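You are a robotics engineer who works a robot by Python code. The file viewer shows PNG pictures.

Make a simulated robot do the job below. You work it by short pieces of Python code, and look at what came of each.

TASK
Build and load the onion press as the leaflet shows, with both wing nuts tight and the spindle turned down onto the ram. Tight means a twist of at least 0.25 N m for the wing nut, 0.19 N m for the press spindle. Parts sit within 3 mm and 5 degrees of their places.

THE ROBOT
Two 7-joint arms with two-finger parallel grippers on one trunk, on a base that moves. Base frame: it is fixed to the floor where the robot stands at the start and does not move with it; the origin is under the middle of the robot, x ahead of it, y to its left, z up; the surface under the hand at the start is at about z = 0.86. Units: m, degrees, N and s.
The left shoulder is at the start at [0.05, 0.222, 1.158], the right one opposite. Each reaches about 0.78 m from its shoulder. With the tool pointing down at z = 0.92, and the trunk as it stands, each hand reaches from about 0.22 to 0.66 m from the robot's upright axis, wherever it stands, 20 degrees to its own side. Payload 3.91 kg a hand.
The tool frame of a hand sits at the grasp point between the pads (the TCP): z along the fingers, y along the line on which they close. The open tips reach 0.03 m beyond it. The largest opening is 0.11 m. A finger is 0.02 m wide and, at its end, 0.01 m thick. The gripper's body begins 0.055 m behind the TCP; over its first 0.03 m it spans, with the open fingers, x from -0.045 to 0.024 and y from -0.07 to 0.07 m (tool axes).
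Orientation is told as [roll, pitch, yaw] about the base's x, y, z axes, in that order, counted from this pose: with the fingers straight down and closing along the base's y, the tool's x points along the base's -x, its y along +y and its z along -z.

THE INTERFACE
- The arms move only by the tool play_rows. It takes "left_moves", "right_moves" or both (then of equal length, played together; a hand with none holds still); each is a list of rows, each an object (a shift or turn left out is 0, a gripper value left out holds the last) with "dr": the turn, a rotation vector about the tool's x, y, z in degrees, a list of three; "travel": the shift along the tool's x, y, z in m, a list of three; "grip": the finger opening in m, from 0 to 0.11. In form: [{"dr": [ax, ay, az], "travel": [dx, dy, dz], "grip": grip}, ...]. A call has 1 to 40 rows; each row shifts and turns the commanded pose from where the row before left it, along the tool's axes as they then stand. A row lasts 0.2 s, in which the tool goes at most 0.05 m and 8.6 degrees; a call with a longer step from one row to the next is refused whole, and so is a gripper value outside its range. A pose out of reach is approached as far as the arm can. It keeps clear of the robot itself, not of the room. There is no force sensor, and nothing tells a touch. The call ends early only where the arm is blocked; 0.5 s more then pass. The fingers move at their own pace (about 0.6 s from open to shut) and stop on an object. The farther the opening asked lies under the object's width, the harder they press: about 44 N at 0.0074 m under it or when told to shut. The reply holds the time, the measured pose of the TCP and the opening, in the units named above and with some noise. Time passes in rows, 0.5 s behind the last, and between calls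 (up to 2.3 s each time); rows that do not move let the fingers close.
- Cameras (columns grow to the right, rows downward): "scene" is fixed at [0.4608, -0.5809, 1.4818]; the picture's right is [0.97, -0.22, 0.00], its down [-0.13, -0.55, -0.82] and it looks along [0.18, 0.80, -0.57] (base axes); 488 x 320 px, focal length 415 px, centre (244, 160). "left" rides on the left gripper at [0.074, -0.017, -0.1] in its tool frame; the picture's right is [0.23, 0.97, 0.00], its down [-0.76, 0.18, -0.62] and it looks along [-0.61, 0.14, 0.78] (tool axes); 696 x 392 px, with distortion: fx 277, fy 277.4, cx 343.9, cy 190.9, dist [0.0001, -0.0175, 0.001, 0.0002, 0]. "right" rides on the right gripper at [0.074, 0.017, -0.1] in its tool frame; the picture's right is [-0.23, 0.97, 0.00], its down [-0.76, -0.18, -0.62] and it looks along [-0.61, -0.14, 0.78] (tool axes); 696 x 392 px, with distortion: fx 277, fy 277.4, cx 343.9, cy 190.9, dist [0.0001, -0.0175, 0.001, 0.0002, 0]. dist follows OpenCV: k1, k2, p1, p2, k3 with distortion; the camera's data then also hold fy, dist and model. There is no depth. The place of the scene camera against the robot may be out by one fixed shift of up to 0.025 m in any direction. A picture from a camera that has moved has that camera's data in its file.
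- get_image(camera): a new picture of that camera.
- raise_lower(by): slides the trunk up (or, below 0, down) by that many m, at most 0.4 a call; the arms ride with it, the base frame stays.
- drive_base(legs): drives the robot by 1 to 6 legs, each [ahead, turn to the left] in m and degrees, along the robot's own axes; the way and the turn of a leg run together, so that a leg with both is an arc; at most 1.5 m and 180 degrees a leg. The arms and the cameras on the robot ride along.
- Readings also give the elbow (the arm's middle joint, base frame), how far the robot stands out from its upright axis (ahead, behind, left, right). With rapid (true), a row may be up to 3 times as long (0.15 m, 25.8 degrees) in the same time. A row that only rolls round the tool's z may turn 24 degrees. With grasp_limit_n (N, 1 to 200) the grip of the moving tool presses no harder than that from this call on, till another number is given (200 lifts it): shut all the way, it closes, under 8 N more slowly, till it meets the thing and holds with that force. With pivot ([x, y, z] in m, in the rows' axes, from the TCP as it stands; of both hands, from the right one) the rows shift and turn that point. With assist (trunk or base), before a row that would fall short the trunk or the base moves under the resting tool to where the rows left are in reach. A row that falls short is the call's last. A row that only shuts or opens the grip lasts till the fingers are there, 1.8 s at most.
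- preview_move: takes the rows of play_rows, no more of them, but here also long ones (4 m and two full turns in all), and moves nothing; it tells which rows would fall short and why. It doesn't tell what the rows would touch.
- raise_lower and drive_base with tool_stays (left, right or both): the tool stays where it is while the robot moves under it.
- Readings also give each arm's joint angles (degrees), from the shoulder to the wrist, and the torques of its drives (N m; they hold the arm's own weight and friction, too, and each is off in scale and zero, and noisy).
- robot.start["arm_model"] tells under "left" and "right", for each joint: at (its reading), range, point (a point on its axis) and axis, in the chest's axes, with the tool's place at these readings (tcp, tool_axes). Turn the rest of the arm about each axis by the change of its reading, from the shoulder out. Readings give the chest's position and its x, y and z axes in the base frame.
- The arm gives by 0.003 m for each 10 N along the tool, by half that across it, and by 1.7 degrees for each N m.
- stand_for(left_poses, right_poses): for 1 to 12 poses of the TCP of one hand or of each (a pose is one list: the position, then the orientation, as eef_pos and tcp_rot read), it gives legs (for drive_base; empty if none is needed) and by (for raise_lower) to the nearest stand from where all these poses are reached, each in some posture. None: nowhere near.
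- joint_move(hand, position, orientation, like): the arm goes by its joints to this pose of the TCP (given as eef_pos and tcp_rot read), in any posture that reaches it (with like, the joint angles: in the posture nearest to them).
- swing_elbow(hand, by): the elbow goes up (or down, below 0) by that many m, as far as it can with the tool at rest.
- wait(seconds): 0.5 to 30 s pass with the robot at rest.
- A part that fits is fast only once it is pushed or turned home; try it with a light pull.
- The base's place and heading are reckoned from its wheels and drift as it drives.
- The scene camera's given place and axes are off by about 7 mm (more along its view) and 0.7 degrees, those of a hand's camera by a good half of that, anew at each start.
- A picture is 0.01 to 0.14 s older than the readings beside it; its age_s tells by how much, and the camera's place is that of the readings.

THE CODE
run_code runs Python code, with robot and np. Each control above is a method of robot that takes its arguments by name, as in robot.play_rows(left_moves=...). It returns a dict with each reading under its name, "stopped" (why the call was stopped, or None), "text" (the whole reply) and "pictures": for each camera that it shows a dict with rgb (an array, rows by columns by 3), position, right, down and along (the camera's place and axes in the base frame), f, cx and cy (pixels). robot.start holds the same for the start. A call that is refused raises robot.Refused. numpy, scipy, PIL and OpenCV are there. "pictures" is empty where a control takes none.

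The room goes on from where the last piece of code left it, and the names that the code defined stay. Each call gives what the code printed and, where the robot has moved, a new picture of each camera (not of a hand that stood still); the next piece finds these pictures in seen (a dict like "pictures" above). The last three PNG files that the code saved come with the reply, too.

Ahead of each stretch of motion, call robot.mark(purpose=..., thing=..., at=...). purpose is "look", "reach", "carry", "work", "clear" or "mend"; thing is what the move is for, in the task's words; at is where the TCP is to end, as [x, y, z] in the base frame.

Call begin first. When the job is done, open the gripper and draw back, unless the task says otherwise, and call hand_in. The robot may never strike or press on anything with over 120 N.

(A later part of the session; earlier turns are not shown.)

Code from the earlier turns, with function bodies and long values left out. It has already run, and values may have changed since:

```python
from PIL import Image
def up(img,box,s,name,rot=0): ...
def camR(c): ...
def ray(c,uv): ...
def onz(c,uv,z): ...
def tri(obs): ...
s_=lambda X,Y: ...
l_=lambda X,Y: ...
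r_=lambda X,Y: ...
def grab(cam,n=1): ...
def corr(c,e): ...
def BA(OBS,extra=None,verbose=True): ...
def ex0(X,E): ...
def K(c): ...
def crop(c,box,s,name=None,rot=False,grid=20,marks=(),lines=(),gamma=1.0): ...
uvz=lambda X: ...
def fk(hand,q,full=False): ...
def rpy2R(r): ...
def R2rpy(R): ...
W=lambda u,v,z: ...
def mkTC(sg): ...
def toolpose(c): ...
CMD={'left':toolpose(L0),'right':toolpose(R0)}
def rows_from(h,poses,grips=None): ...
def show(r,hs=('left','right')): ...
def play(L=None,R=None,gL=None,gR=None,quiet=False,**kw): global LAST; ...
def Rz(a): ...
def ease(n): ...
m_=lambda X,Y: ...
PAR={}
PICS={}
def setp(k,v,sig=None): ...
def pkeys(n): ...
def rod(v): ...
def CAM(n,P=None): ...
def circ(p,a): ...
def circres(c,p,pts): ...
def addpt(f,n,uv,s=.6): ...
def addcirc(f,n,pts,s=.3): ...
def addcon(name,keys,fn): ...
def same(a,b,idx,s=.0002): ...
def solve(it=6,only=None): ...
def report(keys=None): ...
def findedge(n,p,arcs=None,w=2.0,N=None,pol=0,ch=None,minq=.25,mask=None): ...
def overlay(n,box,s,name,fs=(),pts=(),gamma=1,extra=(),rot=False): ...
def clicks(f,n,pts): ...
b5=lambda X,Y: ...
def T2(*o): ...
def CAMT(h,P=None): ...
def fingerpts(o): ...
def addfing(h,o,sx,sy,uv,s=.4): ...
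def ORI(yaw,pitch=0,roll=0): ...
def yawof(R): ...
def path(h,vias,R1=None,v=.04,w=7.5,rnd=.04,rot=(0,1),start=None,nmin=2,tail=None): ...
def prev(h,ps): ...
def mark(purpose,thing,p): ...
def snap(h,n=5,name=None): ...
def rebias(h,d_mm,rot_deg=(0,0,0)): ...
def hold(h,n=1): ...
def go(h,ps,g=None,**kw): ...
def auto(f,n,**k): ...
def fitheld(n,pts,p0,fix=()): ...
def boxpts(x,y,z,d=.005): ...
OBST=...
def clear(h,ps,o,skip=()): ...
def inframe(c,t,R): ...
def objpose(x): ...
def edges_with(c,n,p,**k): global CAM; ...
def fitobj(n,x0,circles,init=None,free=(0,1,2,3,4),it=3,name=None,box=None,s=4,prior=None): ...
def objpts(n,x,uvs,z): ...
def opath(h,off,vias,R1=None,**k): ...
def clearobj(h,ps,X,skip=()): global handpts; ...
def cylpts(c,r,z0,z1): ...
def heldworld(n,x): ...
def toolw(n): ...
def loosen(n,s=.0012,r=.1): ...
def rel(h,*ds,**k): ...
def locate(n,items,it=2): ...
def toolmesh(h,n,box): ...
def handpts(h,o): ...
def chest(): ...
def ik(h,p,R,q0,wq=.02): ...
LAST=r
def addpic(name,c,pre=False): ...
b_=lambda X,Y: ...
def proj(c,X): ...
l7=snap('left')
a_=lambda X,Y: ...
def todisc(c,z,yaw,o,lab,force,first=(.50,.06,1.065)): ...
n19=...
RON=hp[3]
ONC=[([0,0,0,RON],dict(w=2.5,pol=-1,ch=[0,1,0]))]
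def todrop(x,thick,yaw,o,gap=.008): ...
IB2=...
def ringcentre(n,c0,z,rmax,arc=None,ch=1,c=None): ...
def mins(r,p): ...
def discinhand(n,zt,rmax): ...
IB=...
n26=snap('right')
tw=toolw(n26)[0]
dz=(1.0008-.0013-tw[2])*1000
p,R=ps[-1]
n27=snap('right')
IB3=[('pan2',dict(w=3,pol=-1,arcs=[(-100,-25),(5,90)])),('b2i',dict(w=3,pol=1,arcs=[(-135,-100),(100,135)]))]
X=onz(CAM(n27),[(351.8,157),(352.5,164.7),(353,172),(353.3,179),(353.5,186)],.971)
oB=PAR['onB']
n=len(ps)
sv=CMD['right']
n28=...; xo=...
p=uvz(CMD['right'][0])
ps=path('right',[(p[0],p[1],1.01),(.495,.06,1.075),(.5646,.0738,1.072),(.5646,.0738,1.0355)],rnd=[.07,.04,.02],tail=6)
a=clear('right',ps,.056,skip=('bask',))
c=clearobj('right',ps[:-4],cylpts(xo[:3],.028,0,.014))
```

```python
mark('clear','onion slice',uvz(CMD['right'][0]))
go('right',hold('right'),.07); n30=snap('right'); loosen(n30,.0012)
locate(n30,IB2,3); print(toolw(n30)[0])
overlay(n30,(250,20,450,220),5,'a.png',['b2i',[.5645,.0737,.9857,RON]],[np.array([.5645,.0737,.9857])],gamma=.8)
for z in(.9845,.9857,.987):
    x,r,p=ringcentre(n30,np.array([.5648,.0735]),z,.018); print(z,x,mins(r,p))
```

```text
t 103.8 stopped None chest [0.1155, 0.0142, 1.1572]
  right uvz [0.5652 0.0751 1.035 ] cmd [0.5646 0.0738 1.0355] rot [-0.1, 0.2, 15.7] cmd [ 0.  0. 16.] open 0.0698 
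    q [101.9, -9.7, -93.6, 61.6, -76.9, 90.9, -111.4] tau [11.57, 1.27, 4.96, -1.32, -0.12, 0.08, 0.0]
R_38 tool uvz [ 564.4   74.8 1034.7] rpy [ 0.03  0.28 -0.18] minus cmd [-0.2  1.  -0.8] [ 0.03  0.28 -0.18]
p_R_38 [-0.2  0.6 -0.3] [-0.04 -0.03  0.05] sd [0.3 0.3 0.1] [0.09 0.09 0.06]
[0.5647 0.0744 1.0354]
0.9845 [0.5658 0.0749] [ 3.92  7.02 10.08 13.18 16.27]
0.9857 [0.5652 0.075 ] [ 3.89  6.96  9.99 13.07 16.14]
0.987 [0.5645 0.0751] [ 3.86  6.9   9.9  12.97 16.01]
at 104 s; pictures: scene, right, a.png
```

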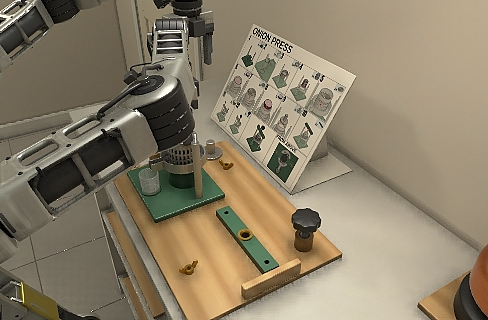

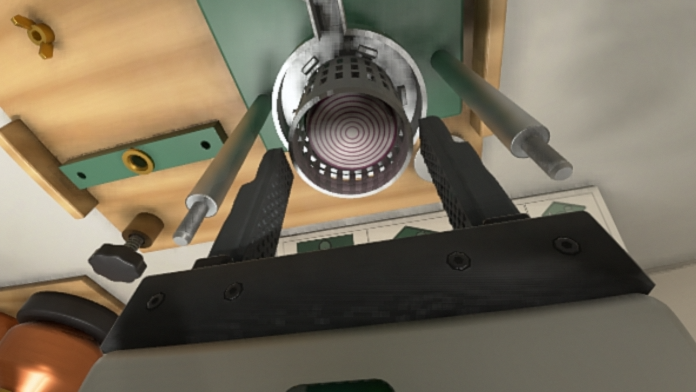

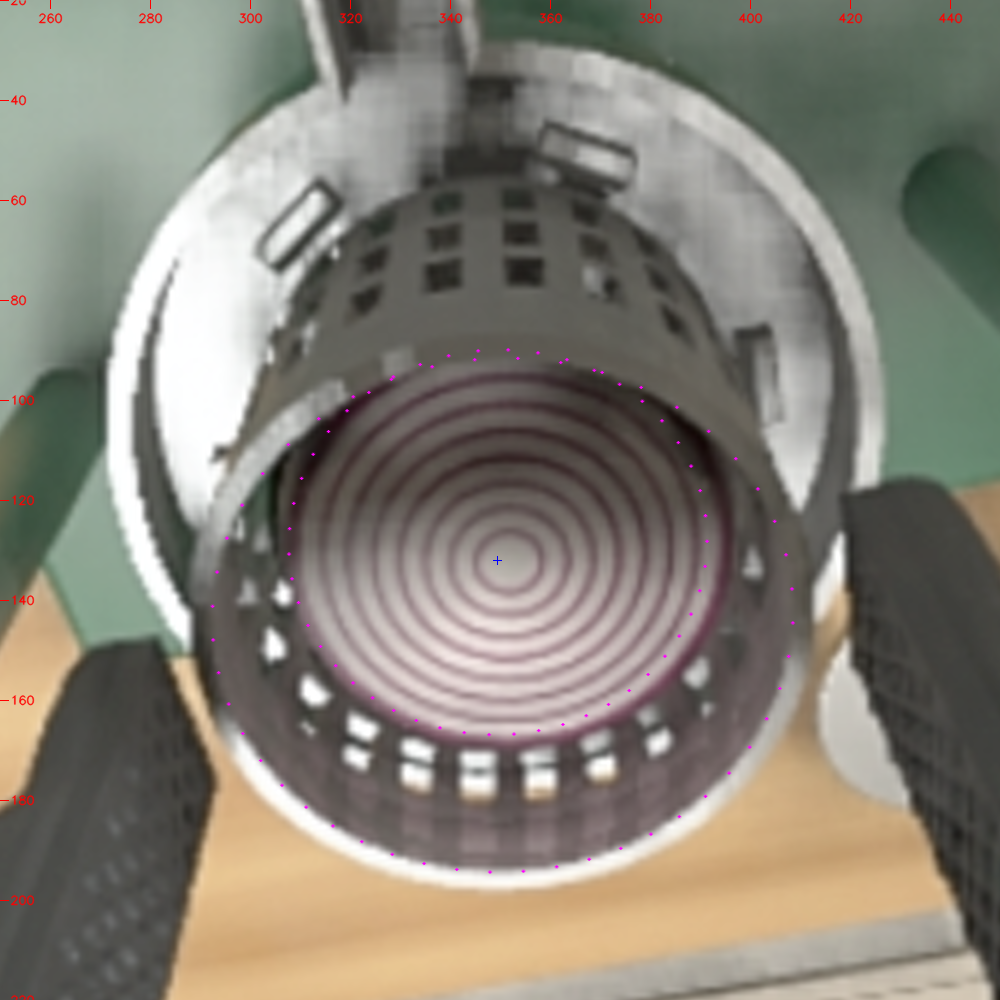

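```python
report(['holeA','holeB','bush'])
c=CAM(n30); zb=PAR['holeA'][2]
hA=onz(c,(205.5,145),zb); hB=onz(c,(81.3,175.5),zb); bc=onz(c,(137.3,161.5),PAR['bush'][2]); print(hA,hB,bc,np.degrees(np.arctan2(*(hA-hB)[[1,0]])))
p=uvz(CMD['right'][0]); rm=PAR['ram']
psR=path('right',[(p[0],p[1],1.11),(bc[0],bc[1]+.015,1.11),(bc[0],bc[1]+.015,.965)],ORI(-90),rnd=[.035,.07],rot=(.15,.85))
psL=path('left',[(rm[0],rm[1],1.04),(rm[0],rm[1],.923)],rnd=.05,v=.03,tail=4.5)
a=clear('right',psR,.07,skip=('bask',)); b=clear('left',psL,.06,skip=('ram',)); print(len(psR),len(psL))
psL2=hold('left',max(0,len(psR)-len(psL)-2))+psL; psL2+=[psL2[-1]]*2
print([round(np.linalg.norm(x[0]-y[0]),3) for x,y in zip(psR,psL2)])
if min(a,b)>.006 and prev('right',psR) and prev('left',psL):
    mark('reach','ram',uvz(psL[-1][0]))
    play(L=psL2,R=psR,gL=[None]*(len(psL2)-len(psL)-2)+[.045]*(len(psL)+2),gR=[None]*6+[.055]*(len(psR)-6))
    l11=snap('left'); n31=snap('right')
    overlay(l11,(260,70,440,220),6,'a.png',['ramd','ramt'])
```

```text
holeA [599.9 -80.9 890.3] sd [0.7 0.6 1.7] S0:0.14 R0:0.20 L1:0.15 R2:0.06 L2:0.22
holeB [ 601.1 -236.4  890.3] sd [0.7 0.8 1.7] S0:0.25 L0:0.19 R0:0.19 L1:0.13 R2:0.09
bush [ 600.4 -158.8  894.6   15. ] sd [0.4 0.3 1.6 0. ] R_1:0.15 R_2:0.13 R2:0.21 R_6:0.13
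[ 0.5919 -0.0786  0.8903] [ 0.5936 -0.2331  0.8903] [ 0.5911 -0.1548  0.8946] 90.61612865720446
clear {'postL': (16, 'finger'), 'postR': (18, 'finger')}
clear {'postL': (38, 'body'), 'bask': (34, 'body'), 'pan': (25, 'body')}
21 12
[np.float64(0.197), np.float64(0.193), np.float64(0.188), np.float64(0.185), np.float64(0.192), np.float64(0.209), np.float64(0.228), np.float64(0.245), np.float64(0.258), np.float64(0.267), np.float64(0.273), np.float64(0.282), np.float64(0.295), np.float64(0.308), np.float64(0.316), np.float64(0.317), np.float64(0.315), np.float64(0.312), np.float64(0.309), np.float64(0.308), np.float64(0.307)]
preview 21 every row is in reach
preview 12 every row is in reach
t 108.4 stopped None chest [0.1164, 0.014, 1.1612]
  left uvz [0.6698 0.1543 0.9232] cmd [0.6703 0.154  0.923 ] rot [0.0, -0.1, -64.1] cmd [  0.   0. -64.] open 0.045 
    q [92.7, 31.2, -104.1, 71.2, 96.3, -78.8, -38.4] tau [13.97, 0.32, 5.84, -0.87, -0.09, -0.17, -0.21]
  right uvz [ 0.5902 -0.1402  0.9647] cmd [ 0.5911 -0.1398  0.965 ] rot [0.1, 0.1, -73.9] cmd [  0.   0. -74.] open 0.0549 
    q [101.1, 25.9, -106.7, 88.2, -79.4, 78.7, -32.8] tau [10.92, 0.43, 5.96, -1.14, -0.18, -0.06, -0.06]
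L_39 tool uvz [669.3 153.3 922.6] rpy [  0.08   0.01 -80.1 ] minus cmd [-1.  -0.7 -0.4] [ 0.02 -0.08 -0.1 ]
R_40 tool uvz [ 588.8 -140.6  964.5] rpy [ -0.02   0.04 -89.82] minus cmd [-2.2 -0.7 -0.5] [0.04 0.02 0.18]
at 108 s; pictures: scene, right, left, a.png
```

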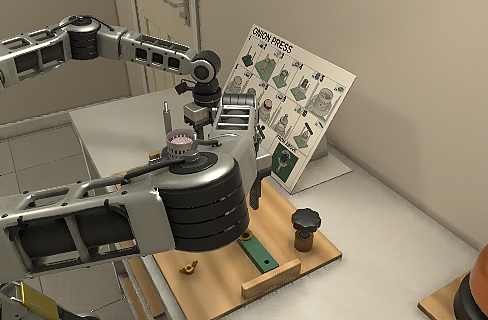

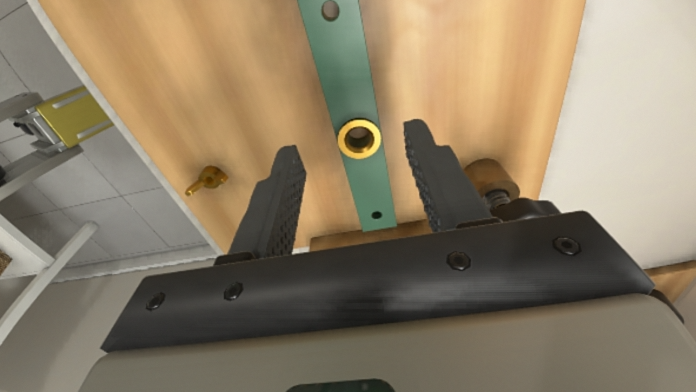

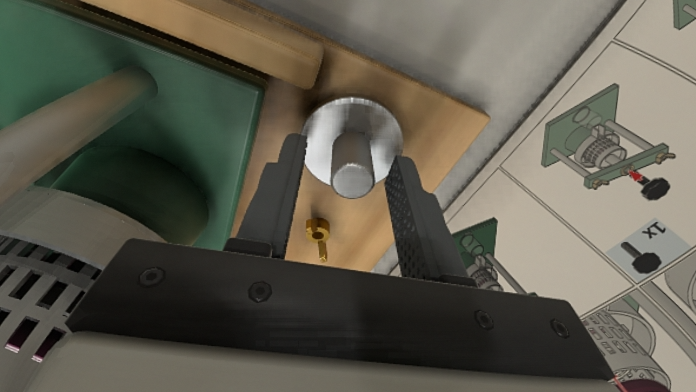

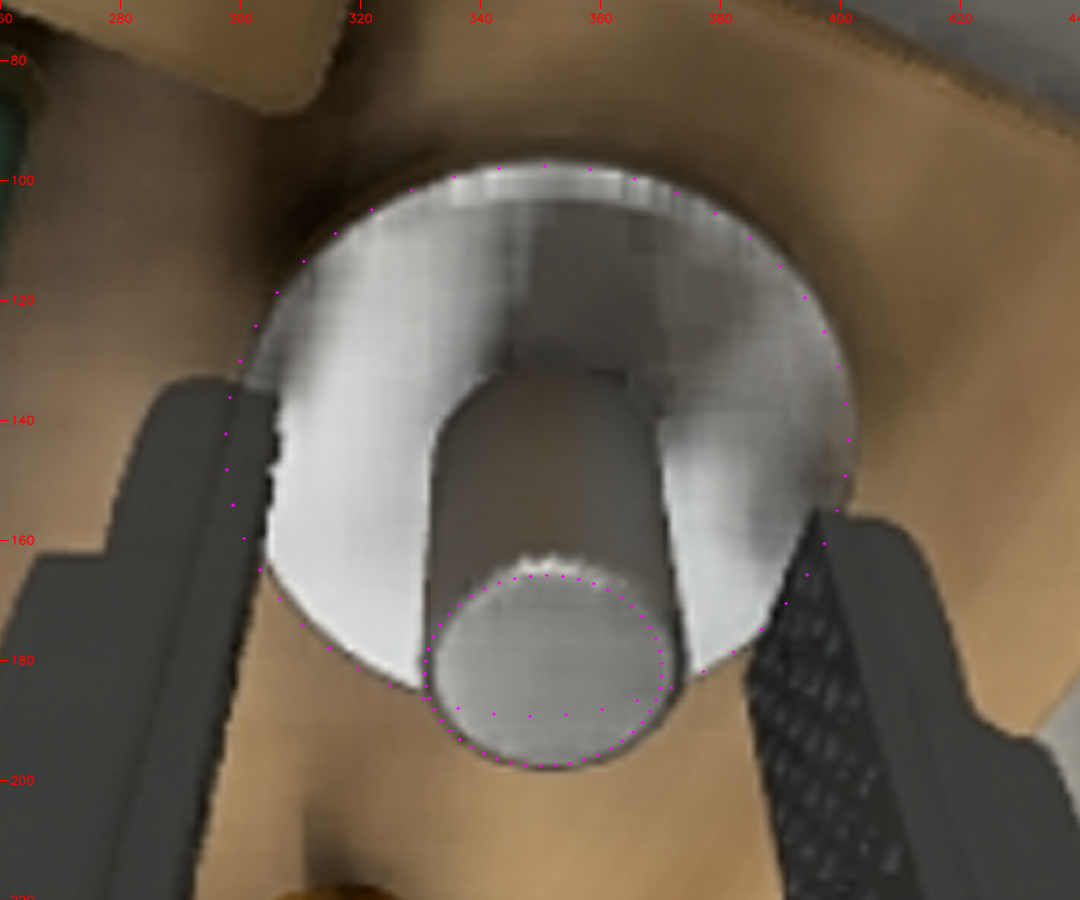

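```python
go('left',hold('left'),0.0,grasp_limit_n=25); l12=snap('left')
RAMC=[([0,0,0,.0093],dict(w=2.5,pol=-1,arcs=[(60,300)])),([0,0,-.0322,.0295],dict(w=2.5,pol=-1,arcs=[(-55,55)]))]
xr=fitobj(l12,[0,0,.0095,0,0],RAMC,free=(0,1),name='a.png',box=(260,70,440,220),s=5)
p=uvz(CMD['left'][0]+CMD['left'][1]@xr[:3]); TG=np.array([.5648,.0739])
ps=opath('left',xr[:3],[(p[0],p[1],1.03),(.64,.085,1.08),(TG[0],TG[1],1.08),(TG[0],TG[1],1.052)],rnd=[.06,.04,.02],v=.035)
rX=np.concatenate([cylpts(xr[:3],.0295,.032,.0403),cylpts(xr[:3],.011,0,.032)])
a=clear('left',ps,.021,skip=('ram',)); c=clearobj('left',ps,rX,skip=('ram',))
if LAST['left_opening']>.015 and min(a,c)>.005 and prev('left',ps):
    mark('carry','ram',uvz(ps[-1][0])-[0,0,.026]); go('left',ps); l13=snap('left'); loosen(l13,.0012)
    xr2=fitobj(l13,xr,RAMC,free=(0,1))
    overlay(l13,(220,0,560,240),4,'b.png',['pan2','b2','b2i','tipL'])
```

```text
t 109.8 stopped None chest [0.1163, 0.014, 1.1612]
  left uvz [0.6698 0.1544 0.9232] cmd [0.6703 0.154  0.923 ] rot [0.0, -0.1, -64.0] cmd [  0.   0. -64.] open 0.0216 
    q [92.7, 31.2, -104.1, 71.2, 96.3, -78.8, -38.4] tau [14.24, 0.54, 5.6, -0.47, -0.08, -0.11, -0.21]
L_41 tool uvz [669.3 153.4 922.6] rpy [  0.1   -0.01 -80.08] minus cmd [-1.  -0.7 -0.4] [ 0.01 -0.1  -0.08]
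in hand mm [ 0.76 -0.17  9.5 ] tilt deg [0. 0.] n [36, 28] med 0.13
clear {'postL': (37, 'body'), 'bask': (27, 'finger'), 'pan': (26, 'body')}
clear {'postL': (39, 'held'), 'bask': (7, 'held')}
preview 12 every row is in reach
t 112.5 stopped None chest [0.115, 0.0146, 1.158]
  left uvz [0.5642 0.0752 1.0616] cmd [0.5651 0.0732 1.0615] rot [0.0, -0.1, -64.0] cmd [  0.   0. -64.] open 0.021 
    q [110.4, 31.4, -99.3, 96.0, 107.4, -89.8, -14.2] tau [13.25, 0.39, 6.53, -1.82, -0.21, -0.08, -0.22]
L_42 tool uvz [ 565.   73. 1061.] rpy [ -0.06   0.01 -80.02] minus cmd [-0.1 -0.2 -0.5] [ 0.    0.06 -0.02]
in hand mm [ 0.49 -0.02  9.5 ] tilt deg [0. 0.] n [36, 26] med 0.24
at 113 s; pictures: scene, left, a.png, b.png
```

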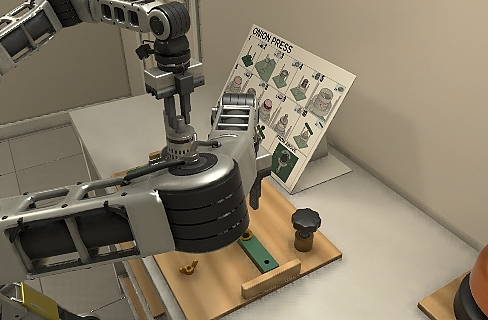

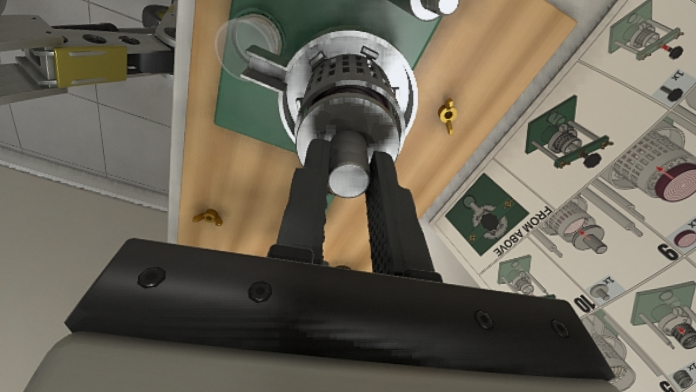

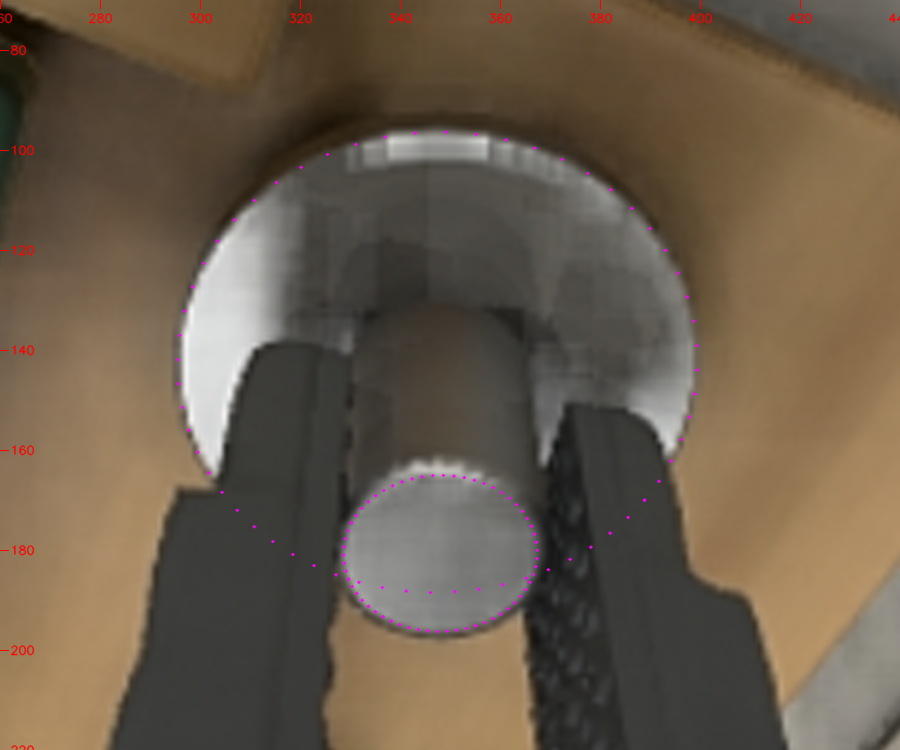

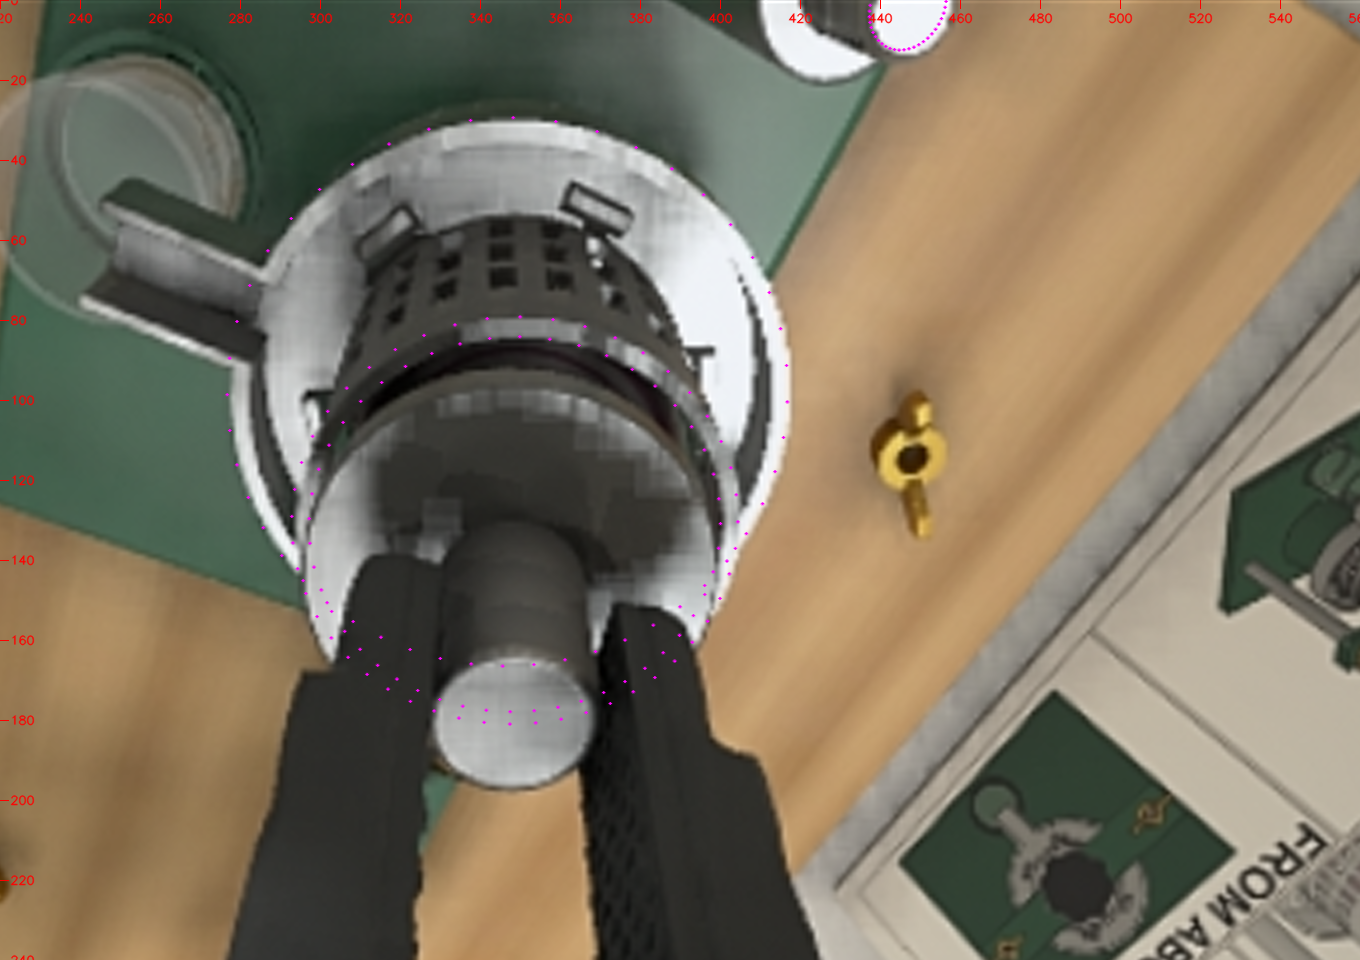

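```python
addpt('nutB',l13,(220+912/4,458/4),.5)
IL=[('pan2',dict(w=2,pol=-1,arcs=[(-110,45),(85,115)])),('b2i',dict(w=1.8,pol=1,arcs=[(-45,45)])),('tipL',dict(w=2.5,pol=-1))]
locate(l13,IL,2); c_=heldworld(l13,xr)[0]; print(c_,toolw(l13)[0])
d=(np.array([.5649,.0739])-c_[:2])*1000; dz=(.986+.0403-c_[2])*1000-.8; print(d,dz)
ps=rel('left',(d[0],d[1],-4),(d[0],d[1],dz),v=.006,rnd=.002)
go('left',ps); l14=snap('left'); loosen(l14,.0012); xr3=fitobj(l14,xr,RAMC[:1],free=(0,1))
locate(l14,IL[:2],3); print(heldworld(l14,xr3)[0])
overlay(l14,(220,0,500,240),4,'a.png',['pan2','b2','b2i','tipL'])
```

```text
p_L_42 [-0.7  0.2 -0.8] [ 0.01  0.01 -0.03] sd [0.2 0.2 0.2] [0.05 0.05 0.08]
[0.564  0.0738 1.0522] [0.5643 0.0731 1.0617]
[0.9123 0.1218] -26.675216246046052
t 114.1 stopped None chest [0.1149, 0.0145, 1.1581]
  left uvz [0.5661 0.0737 1.0362] cmd [0.566  0.0733 1.0348] rot [0.1, -0.1, -64.0] cmd [  0.   0. -64.] open 0.021 
    q [107.7, 31.7, -100.4, 97.3, 104.7, -87.3, -13.6] tau [11.23, 0.08, 5.8, -1.64, -0.23, 0.01, -0.2]
L_43 tool uvz [ 565.7   74.1 1035.9] rpy [  0.11   0.03 -80.11] minus cmd [-0.3  0.8  1.1] [ 0.05 -0.1  -0.11]
in hand mm [0.45 0.01 9.5 ] tilt deg [0. 0.] n [36] med 0.19
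p_L_43 [-1.   0.7  0.5] [ 0.05 -0.02 -0.  ] sd [0.3 0.2 0.3] [0.08 0.09 0.09]
[0.565  0.0735 1.0264]
at 114 s; pictures: scene, left, a.png
```

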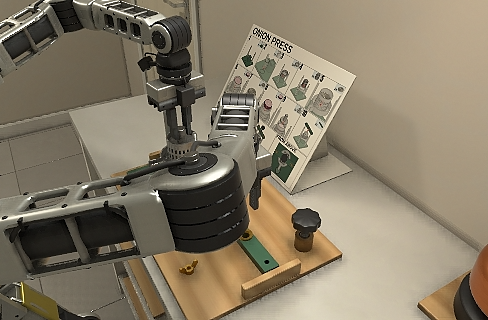

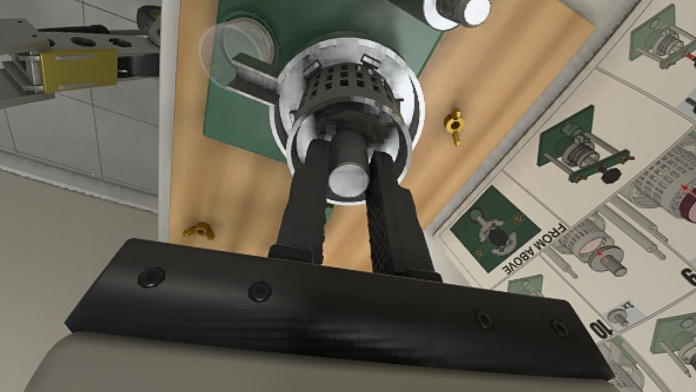

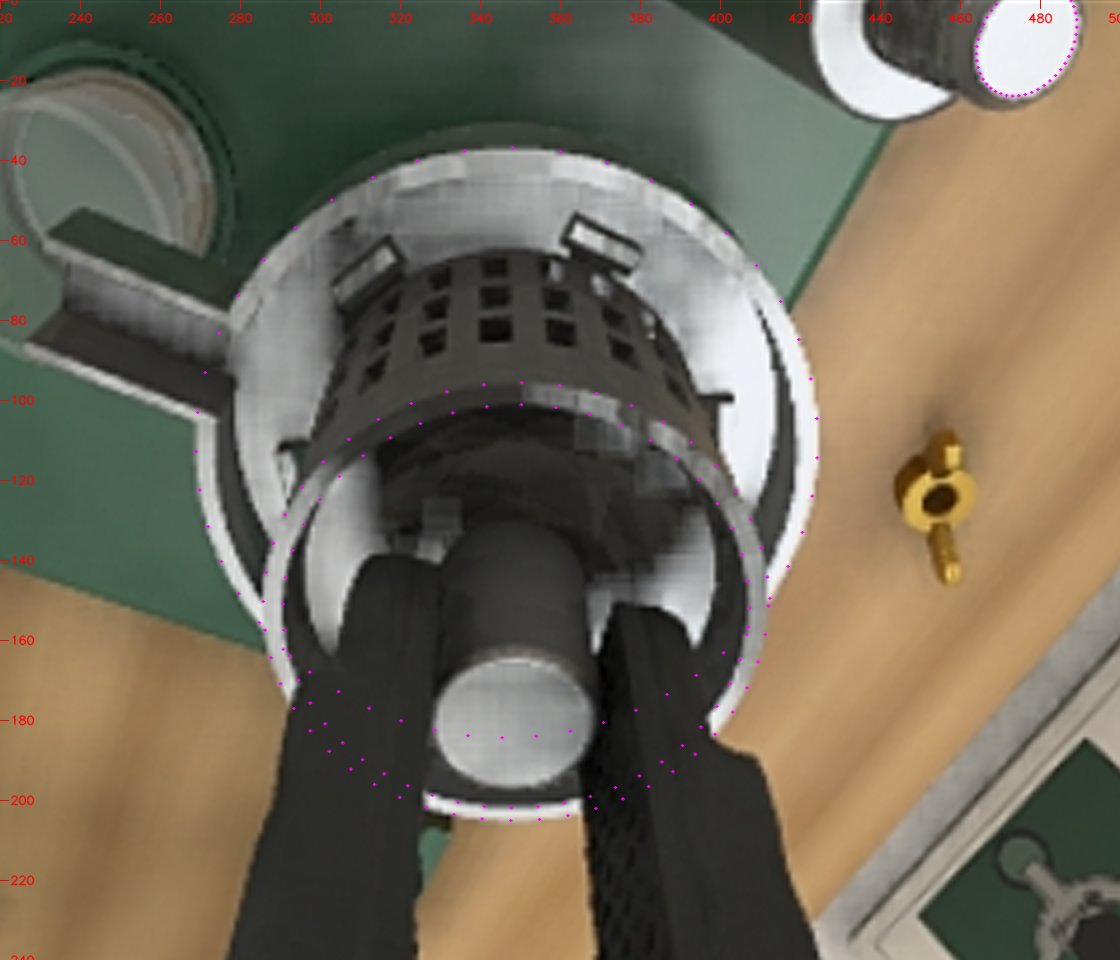

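```python
ims=[crop(PICS[l7],(380,0,460,80),7,None,grid=10),crop(PICS[l11],(280,195,360,275),7,None,grid=10),crop(PICS[n28],(430,90,510,170),7,None,grid=10)]
ims2=[crop(PICS[n19],(150,145,230,225),7,None,grid=10),crop(PICS[n31],(165,140,245,220),7,None,grid=10),crop(PICS[l14],(415,85,495,165),7,None,grid=10)]
Image.fromarray(np.vstack([np.hstack(ims),np.hstack(ims2)])).save('a.png')
overlay(n31,(270,0,440,245),5,'b.png')
```

```text
at 114 s; pictures: a.png, b.png
```

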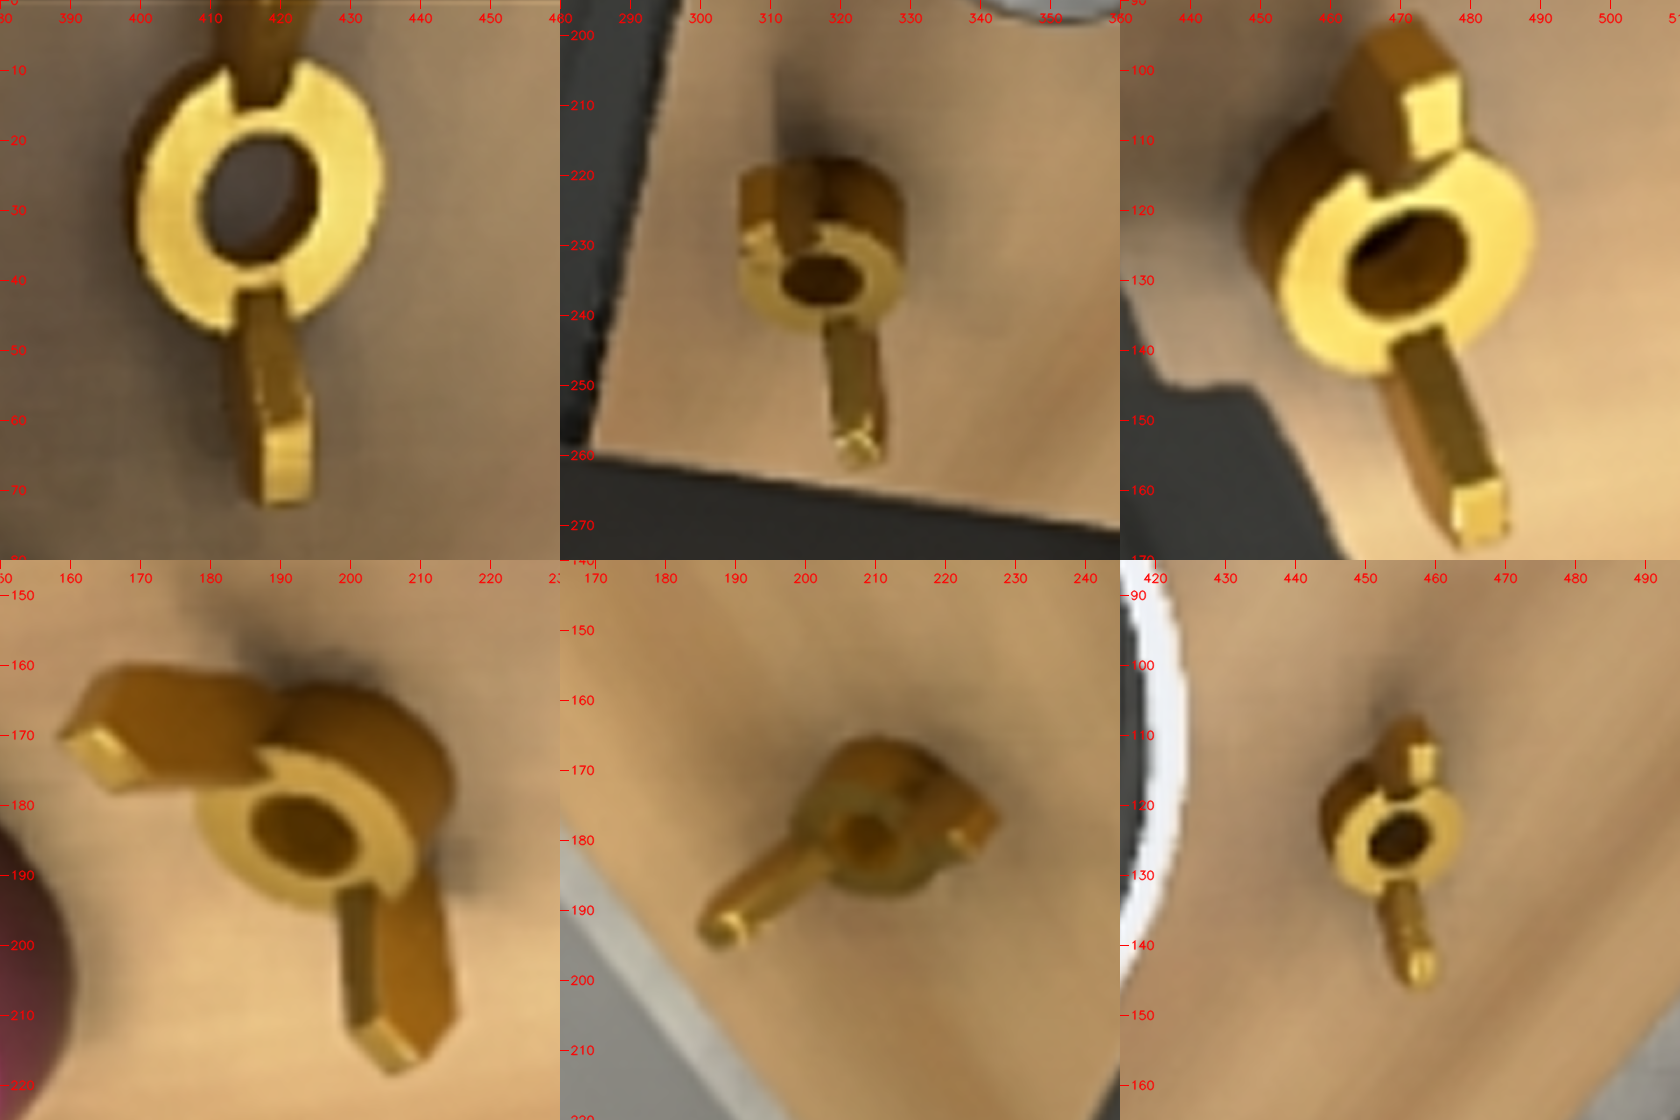

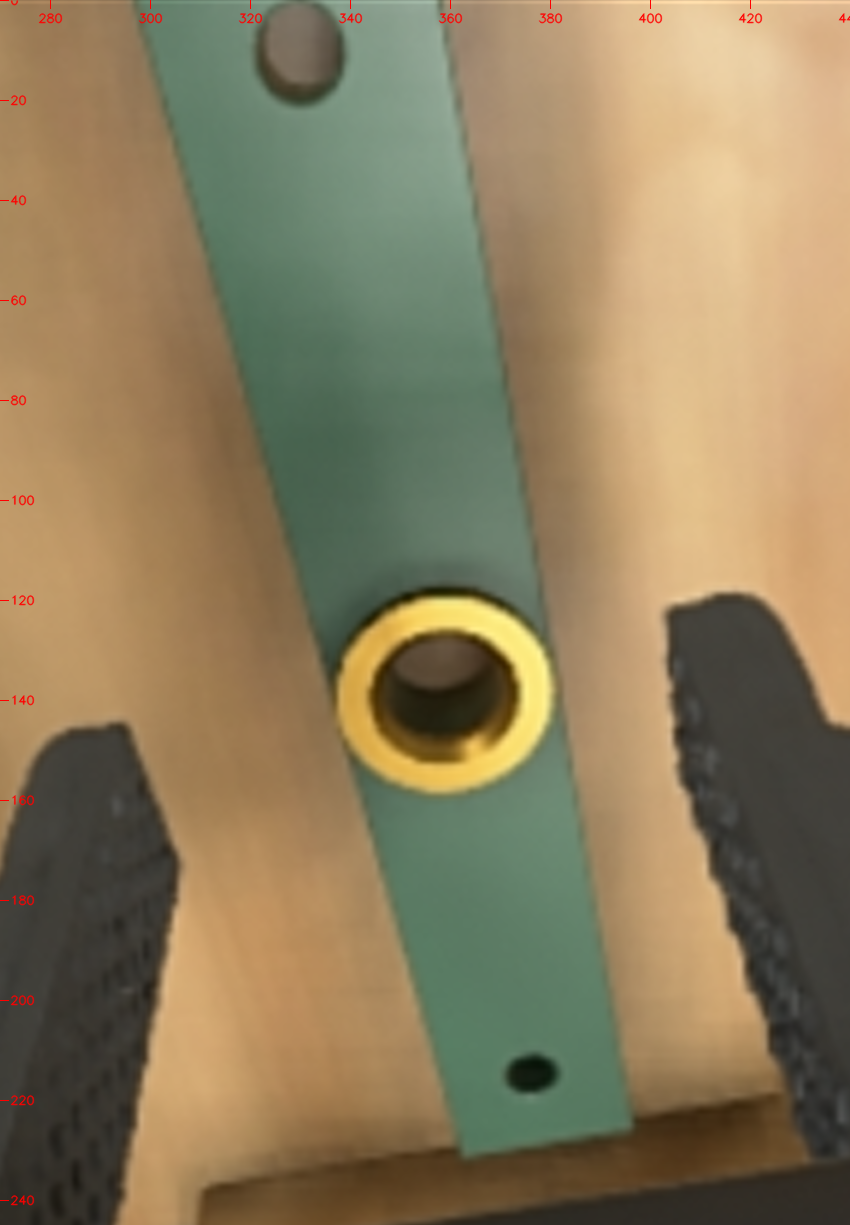

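```python
cell=lambda x0,y0,i,j:(lambda X,Y:(x0+(X-560*i)/7,y0+(Y-560*j)/7))
cA,cB,cC,cD,cE,cF=cell(380,0,0,0),cell(280,195,1,0),cell(430,90,2,0),cell(150,145,0,1),cell(165,140,1,1),cell(415,85,2,1)
setp('hubA',list(PAR['nutA'])+[.009]); setp('hubB',list(PAR['nutB'])+[.009]); same('hubA','nutA',[0,1,2],.0001); same('hubB','nutB',[0,1,2],.0001); same('hubA','hubB',[3])
for n in(l7,l11,n19,n28,n31): loosen(n,.0012)
addpt('nutB',l7,cA(260,201),.3); addpt('nutB',l11,cB(821,279),.3); addpt('nutB',l14,cF(1399,838),.3); addpt('nutA',n28,cC(1407,262),.3); addpt('nutA',n19,cD(304,836),.3); addpt('nutA',n31,cE(870,838),.4)
addpt('ram',l11,(260+549/6,70+668/6),.4); addpt('bFL',l11,(265.5,86.5),1.); addpt('bFR',l7,(246,146),1.5)
for n,f in((n19,'onA'),(n28,'onB')): pass
addpt('onB',n19,(104.5,207),.7)
solve(3)
for it in range(2):
    auto('hubB',l7,w=2,pol=-1,arcs=[(-140,-10),(50,140)]); auto('hubA',n28,w=2,pol=-1); auto('hubA',n19,w=2,pol=-1,arcs=[(-30,60)]); auto('bask',l7,w=2.5,pol=-1,arcs=[(-55,55),(130,215)]); auto('pan2',l7,w=3,pol=-1)
    solve(3)
report(['hubA','hubB','nutA','nutB','p_'+l7,'p_'+l11,'p_'+n19,'p_'+n28,'p_'+n31])
wA1=T2((n28,cC(1433,113)),(n19,cD(103,760)),(n31,cE(725,928))); wA2=T2((n28,cC(1480,515)),(n19,cD(385,1045)),(n31,cE(957,840)))
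wB2=T2((l7,cA(288,462)),(l11,cB(856,447)),(l14,cF(1421,965))); wB1=onz(CAM(l14),cF(1422,762),wA1[2])
print(wA1-PAR['nutA'],wA2-PAR['nutA'],wB1-PAR['nutB'],wB2-PAR['nutB'])
print('A',np.degrees(np.arctan2(*(wA2-wA1)[[1,0]])),'B',np.degrees(np.arctan2(*(wB2-wB1)[[1,0]])))
print('bottom of hub', [np.hypot(*(onz(CAM(n19),cD(400,705),z)-PAR['nutA'])[:2]) for z in(.871,.873,.875)], 'hole r',np.linalg.norm(onz(CAM(l7),cA(201,205),PAR['nutB'][2])-onz(CAM(l7),cA(320,195),PAR['nutB'][2]))/2)
c=CAM(n31); b_=lambda X,Y:(270+X/5,Y/5)
for z in(.889,.890,.891):
    hA=onz(c,b_(301,51),z); hB=onz(c,b_(531,1074),z); print(z,hA,hB,np.linalg.norm(hA-hB),np.degrees(np.arctan2(*(hA-hB)[[1,0]])))
print(onz(c,b_(444,697),.8946), 'hole',np.linalg.norm(onz(c,b_(255,55),.89)-onz(c,b_(347,50),.89)),'width',np.linalg.norm(onz(c,b_(464,1158),.89)-onz(c,b_(633,1130),.89)),toolw(n31)[0])
```

```text
hubA [ 464.9 -172.7  883.5    8.6] sd [0.4 0.4 1.6 0.1] R_36:0.29 R_27:0.16
hubB [677.2  80.6 883.5   8.5] sd [0.3 0.3 1.6 0.1] L_18:0.13
nutA [ 464.9 -172.6  883.5] sd [0.4 0.4 1.6] S0:0.26 L0:0.17 R0:0.44 R2:0.07 L2:0.06 R_5:0.30 L_19:0.24 R_36:0.19 R_27:0.16 R_40:0.01
nutB [677.2  80.6 883.5] sd [0.3 0.3 1.6] L0:0.33 R0:0.44 L1:0.21 L2:0.14 L_17:0.28 L_16:0.12 L_19:0.48 L_42:0.24 L_18:0.21 L_39:0.15 L_43:0.09
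p_L_18 [ 0.2 -0.4  0. ] [ 0.05 -0.01 -0.08] sd [0.3 0.3 0.3] [0.08 0.09 0.07]
p_L_39 [-0.4  0.6  0.1] [ 0.01  0.03 -0.05] sd [0.4 0.4 0.9] [0.09 0.09 0.1 ]
p_R_27 [ 0.1 -0.3 -1.3] [ 0.   -0.04 -0.  ] sd [0.7 0.5 0.9] [0.1 0.1 0.1]
p_R_36 [ 0.8  0.5 -0.2] [-0.    0.01  0.  ] sd [0.7 0.5 1. ] [0.1 0.1 0.1]
p_R_40 [-0.1  0.2 -0. ] [-0.01 -0.   -0.  ] sd [0.8 0.6 1.1] [0.1  0.09 0.1 ]
[-0.0156 -0.0024  0.0097] [0.0159 0.0026 0.0093] [-0.0096  0.0125  0.0096] [ 0.009  -0.012   0.0099]
A 8.948550127370524 B -52.8884356627652
bottom of hub [np.float64(0.00617737369298831), np.float64(0.007937878404002504), np.float64(0.009699666474242566)] hole r 0.004204999540737816
0.889 [ 0.5905 -0.081   0.889 ] [ 0.5921 -0.2364  0.889 ] 0.15537541912034453 90.58854231857107
0.89 [ 0.5905 -0.0809  0.89  ] [ 0.5921 -0.2354  0.89  ] 0.15449630755284327 90.58854231857104
0.891 [ 0.5906 -0.0809  0.891 ] [ 0.5922 -0.2345  0.891 ] 0.153617195985342 90.58854231857107
[ 0.5913 -0.1577  0.8946] hole 0.009882439823029122 width 0.031074345709305402 [ 0.5887 -0.1407  0.9646]
at 114 s; pictures: none, as the robot has not moved
```

```python
OBST['ram']=(.565,.0735,1.0265,.011); OBST['pan']=(.5646,.0736,.9615,.051); OBST['bask']=(.5656,.0736,1.0046,.0342)
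p=uvz(CMD['left'][0]); nb=PAR['nutB']
tL=(nb[0]+.001,nb[1]+.0005,.9058)
psL=path('left',[(p[0],p[1],1.085),(nb[0]+.008,nb[1],1.08),(nb[0]+.004,nb[1]+.001,.95),tL],ORI(-47),rnd=[.025,.05,.02],rot=(.2,.65),v=.035,tail=4.5)
tw=toolw(n31)[0]; d=(np.array([.5912,-.1437,.9065])-tw)*1000; print(d)
psR=rel('right',d,R1=ORI(-89.6),v=.02)
a=clear('left',psL,.036,skip=('ram',)); b=clear('right',psR,.055)
if min(a,b)>.004 and prev('left',psL):
    mark('reach','wing nut',tL)
    psL2=hold('left')+psL; psR2=hold('right',len(psL2)-len(psR))+psR
    play(L=psL2,R=psR2,gL=[.036]+[None]*len(psL))
    l15=snap('left'); n32=snap('right')
    overlay(l15,(290,100,410,200),8,'a.png',['hubB'],['nutB'])
```

```text
[  2.4889  -2.9926 -58.1014]
clear {'postL': (21, 'cam'), 'ped': (30, 'body'), 'bask': (2, 'finger'), 'pan': (4, 'body')}
clear {'postR': (31, 'cam'), 'knob': (37, 'body')}
at 114 s; pictures: none, as the robot has not moved
```

```python
sv=CMD['left']; CMD['left']=psL[1]; a=clear('left',psL[2:],.036,skip=('ram',)); CMD['left']=sv
if a>.003 and prev('left',psL):
    mark('reach','wing nut',tL)
    psL2=hold('left')+psL; psR2=hold('right',len(psL2)-len(psR))+psR
    play(L=psL2,R=psR2,gL=[.036]+[None]*len(psL))
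    l15=snap('left'); n32=snap('right')
    overlay(l15,(290,100,410,200),8,'a.png',['hubB'],['nutB'])
```

```text
clear {'postL': (21, 'cam'), 'ped': (30, 'body'), 'bask': (11, 'cam'), 'pan': (4, 'body')}
preview 14 every row is in reach
t 117.8 stopped None chest [0.1137, 0.0144, 1.1555]
  left uvz [0.6776 0.0827 0.9062] cmd [0.6782 0.0811 0.9058] rot [-0.3, 0.0, -31.3] cmd [  0.   0. -31.] open 0.0361 
    q [92.8, 18.7, -108.5, 62.7, 101.0, -75.7, -2.5] tau [14.85, -0.24, 5.3, -1.02, -0.05, -0.17, -0.24]
  right uvz [ 0.5926 -0.1429  0.9072] cmd [ 0.5935 -0.1428  0.9069] rot [0.0, 0.1, -74.0] cmd [  0.    0.  -73.6] open 0.0549 
    q [95.6, 25.2, -109.1, 86.5, -83.7, 73.6, -33.1] tau [12.18, 0.85, 6.21, -0.94, -0.19, -0.01, -0.04]
L_44 tool uvz [677.6  82.4 905.6] rpy [ -0.23   0.11 -47.35] minus cmd [-0.6  1.3 -0.2] [-0.07  0.24 -0.35]
R_45 tool uvz [ 592.8 -144.5  908.6] rpy [ -0.01   0.1  -89.89] minus cmd [-0.8 -1.7  1.7] [ 0.1   0.01 -0.29]
at 118 s; pictures: scene, right, left, a.png
```

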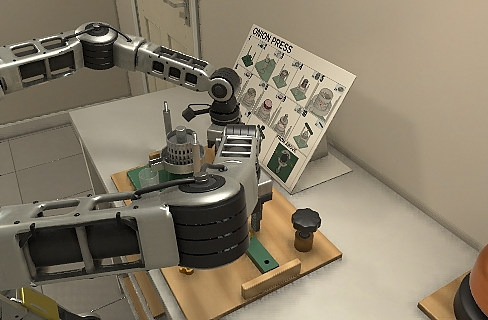

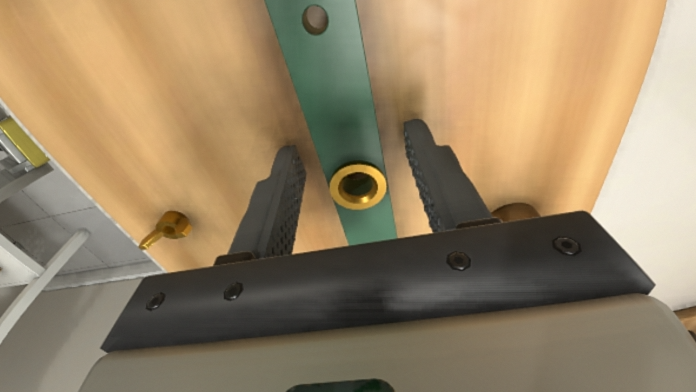

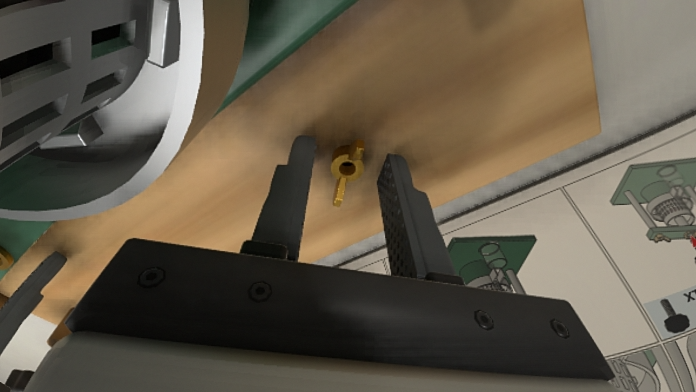

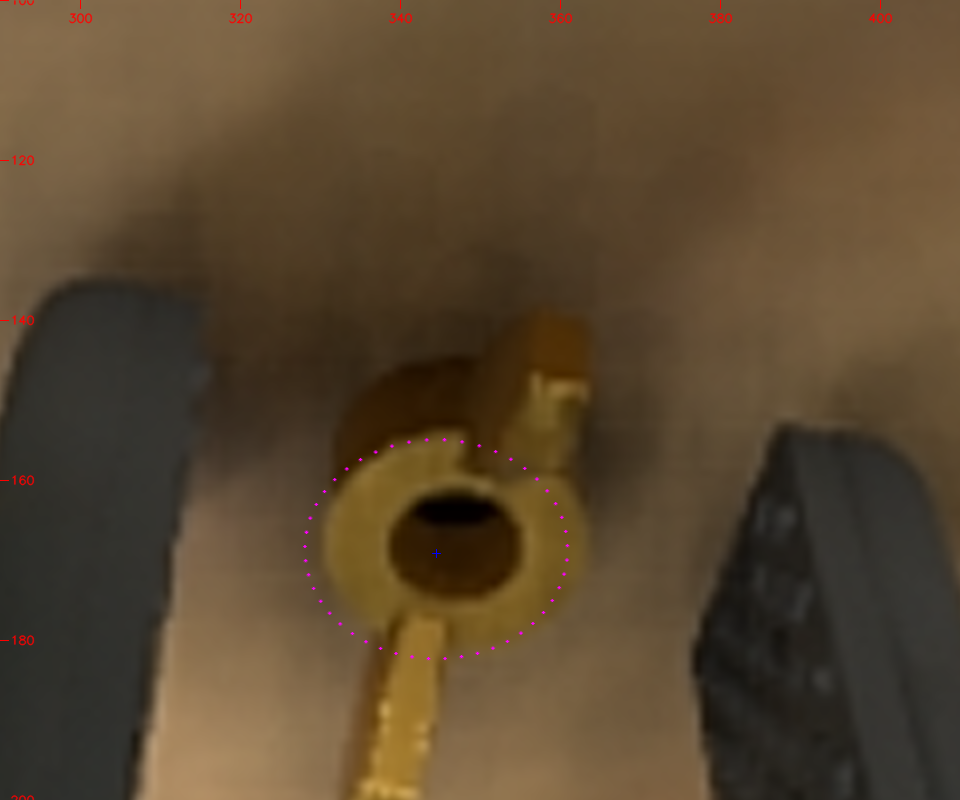

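```python
NUTC=[([0,0,0,.0085],dict(w=2.5,pol=-1,arcs=[(25,155),(-155,-45)])),([0,0,0,.0042],dict(w=2.5,pol=1))]
xn=fitobj(l15,[0,0,.0222,0,0],NUTC,free=(0,1,2)); xn=fitobj(l15,[0,0,.0222,0,0],NUTC,free=(0,1))
if abs(xn[0])<.0008:
    mark('reach','crossbar and wing nut',uvz(CMD['right'][0]))
    play(L=hold('left'),R=hold('right'),gL=[0.0],gR=[0.0],grasp_limit_n=45)
    l16=snap('left'); n33=snap('right')
    xn=fitobj(l16,xn,NUTC,free=(0,1),name='a.png',box=(290,100,410,220),s=7)
    overlay(n33,(250,0,440,250),5,'b.png')
```

```text
in hand mm [ 0.06 -0.44 21.39] tilt deg [0. 0.] n [19, 23] med 0.12
in hand mm [-0.45 -0.31 22.2 ] tilt deg [0. 0.] n [19, 22] med 0.13
t 118.8 stopped None chest [0.1138, 0.0144, 1.1555]
  left uvz [0.6776 0.0826 0.9061] cmd [0.6782 0.0811 0.9058] rot [-0.1, 0.0, -30.8] cmd [  0.   0. -31.] open 0.0156 
    q [92.8, 18.7, -108.5, 62.7, 101.0, -75.7, -2.0] tau [15.04, 0.0, 5.1, -1.34, -0.11, -0.23, -0.21]
  right uvz [ 0.5925 -0.1429  0.9073] cmd [ 0.5935 -0.1428  0.9069] rot [0.1, 0.1, -73.6] cmd [  0.    0.  -73.6] open 0.0319 
    q [95.6, 25.2, -109.0, 86.5, -83.7, 73.7, -33.5] tau [11.7, 0.37, 6.35, -0.97, -0.24, -0.08, 0.0]
L_46 tool uvz [677.3  81.  905.5] rpy [ -0.2    0.03 -46.89] minus cmd [-1.  -0.1 -0.3] [-0.12  0.17  0.11]
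R_47 tool uvz [ 593.  -143.9  908.9] rpy [  0.01   0.06 -89.37] minus cmd [-0.5 -1.1  2. ] [ 0.06 -0.01  0.23]
in hand mm [-0.35  0.01 22.2 ] tilt deg [0. 0.] n [12, 22] med 0.14
at 119 s; pictures: scene, right, left, a.png, b.png
```

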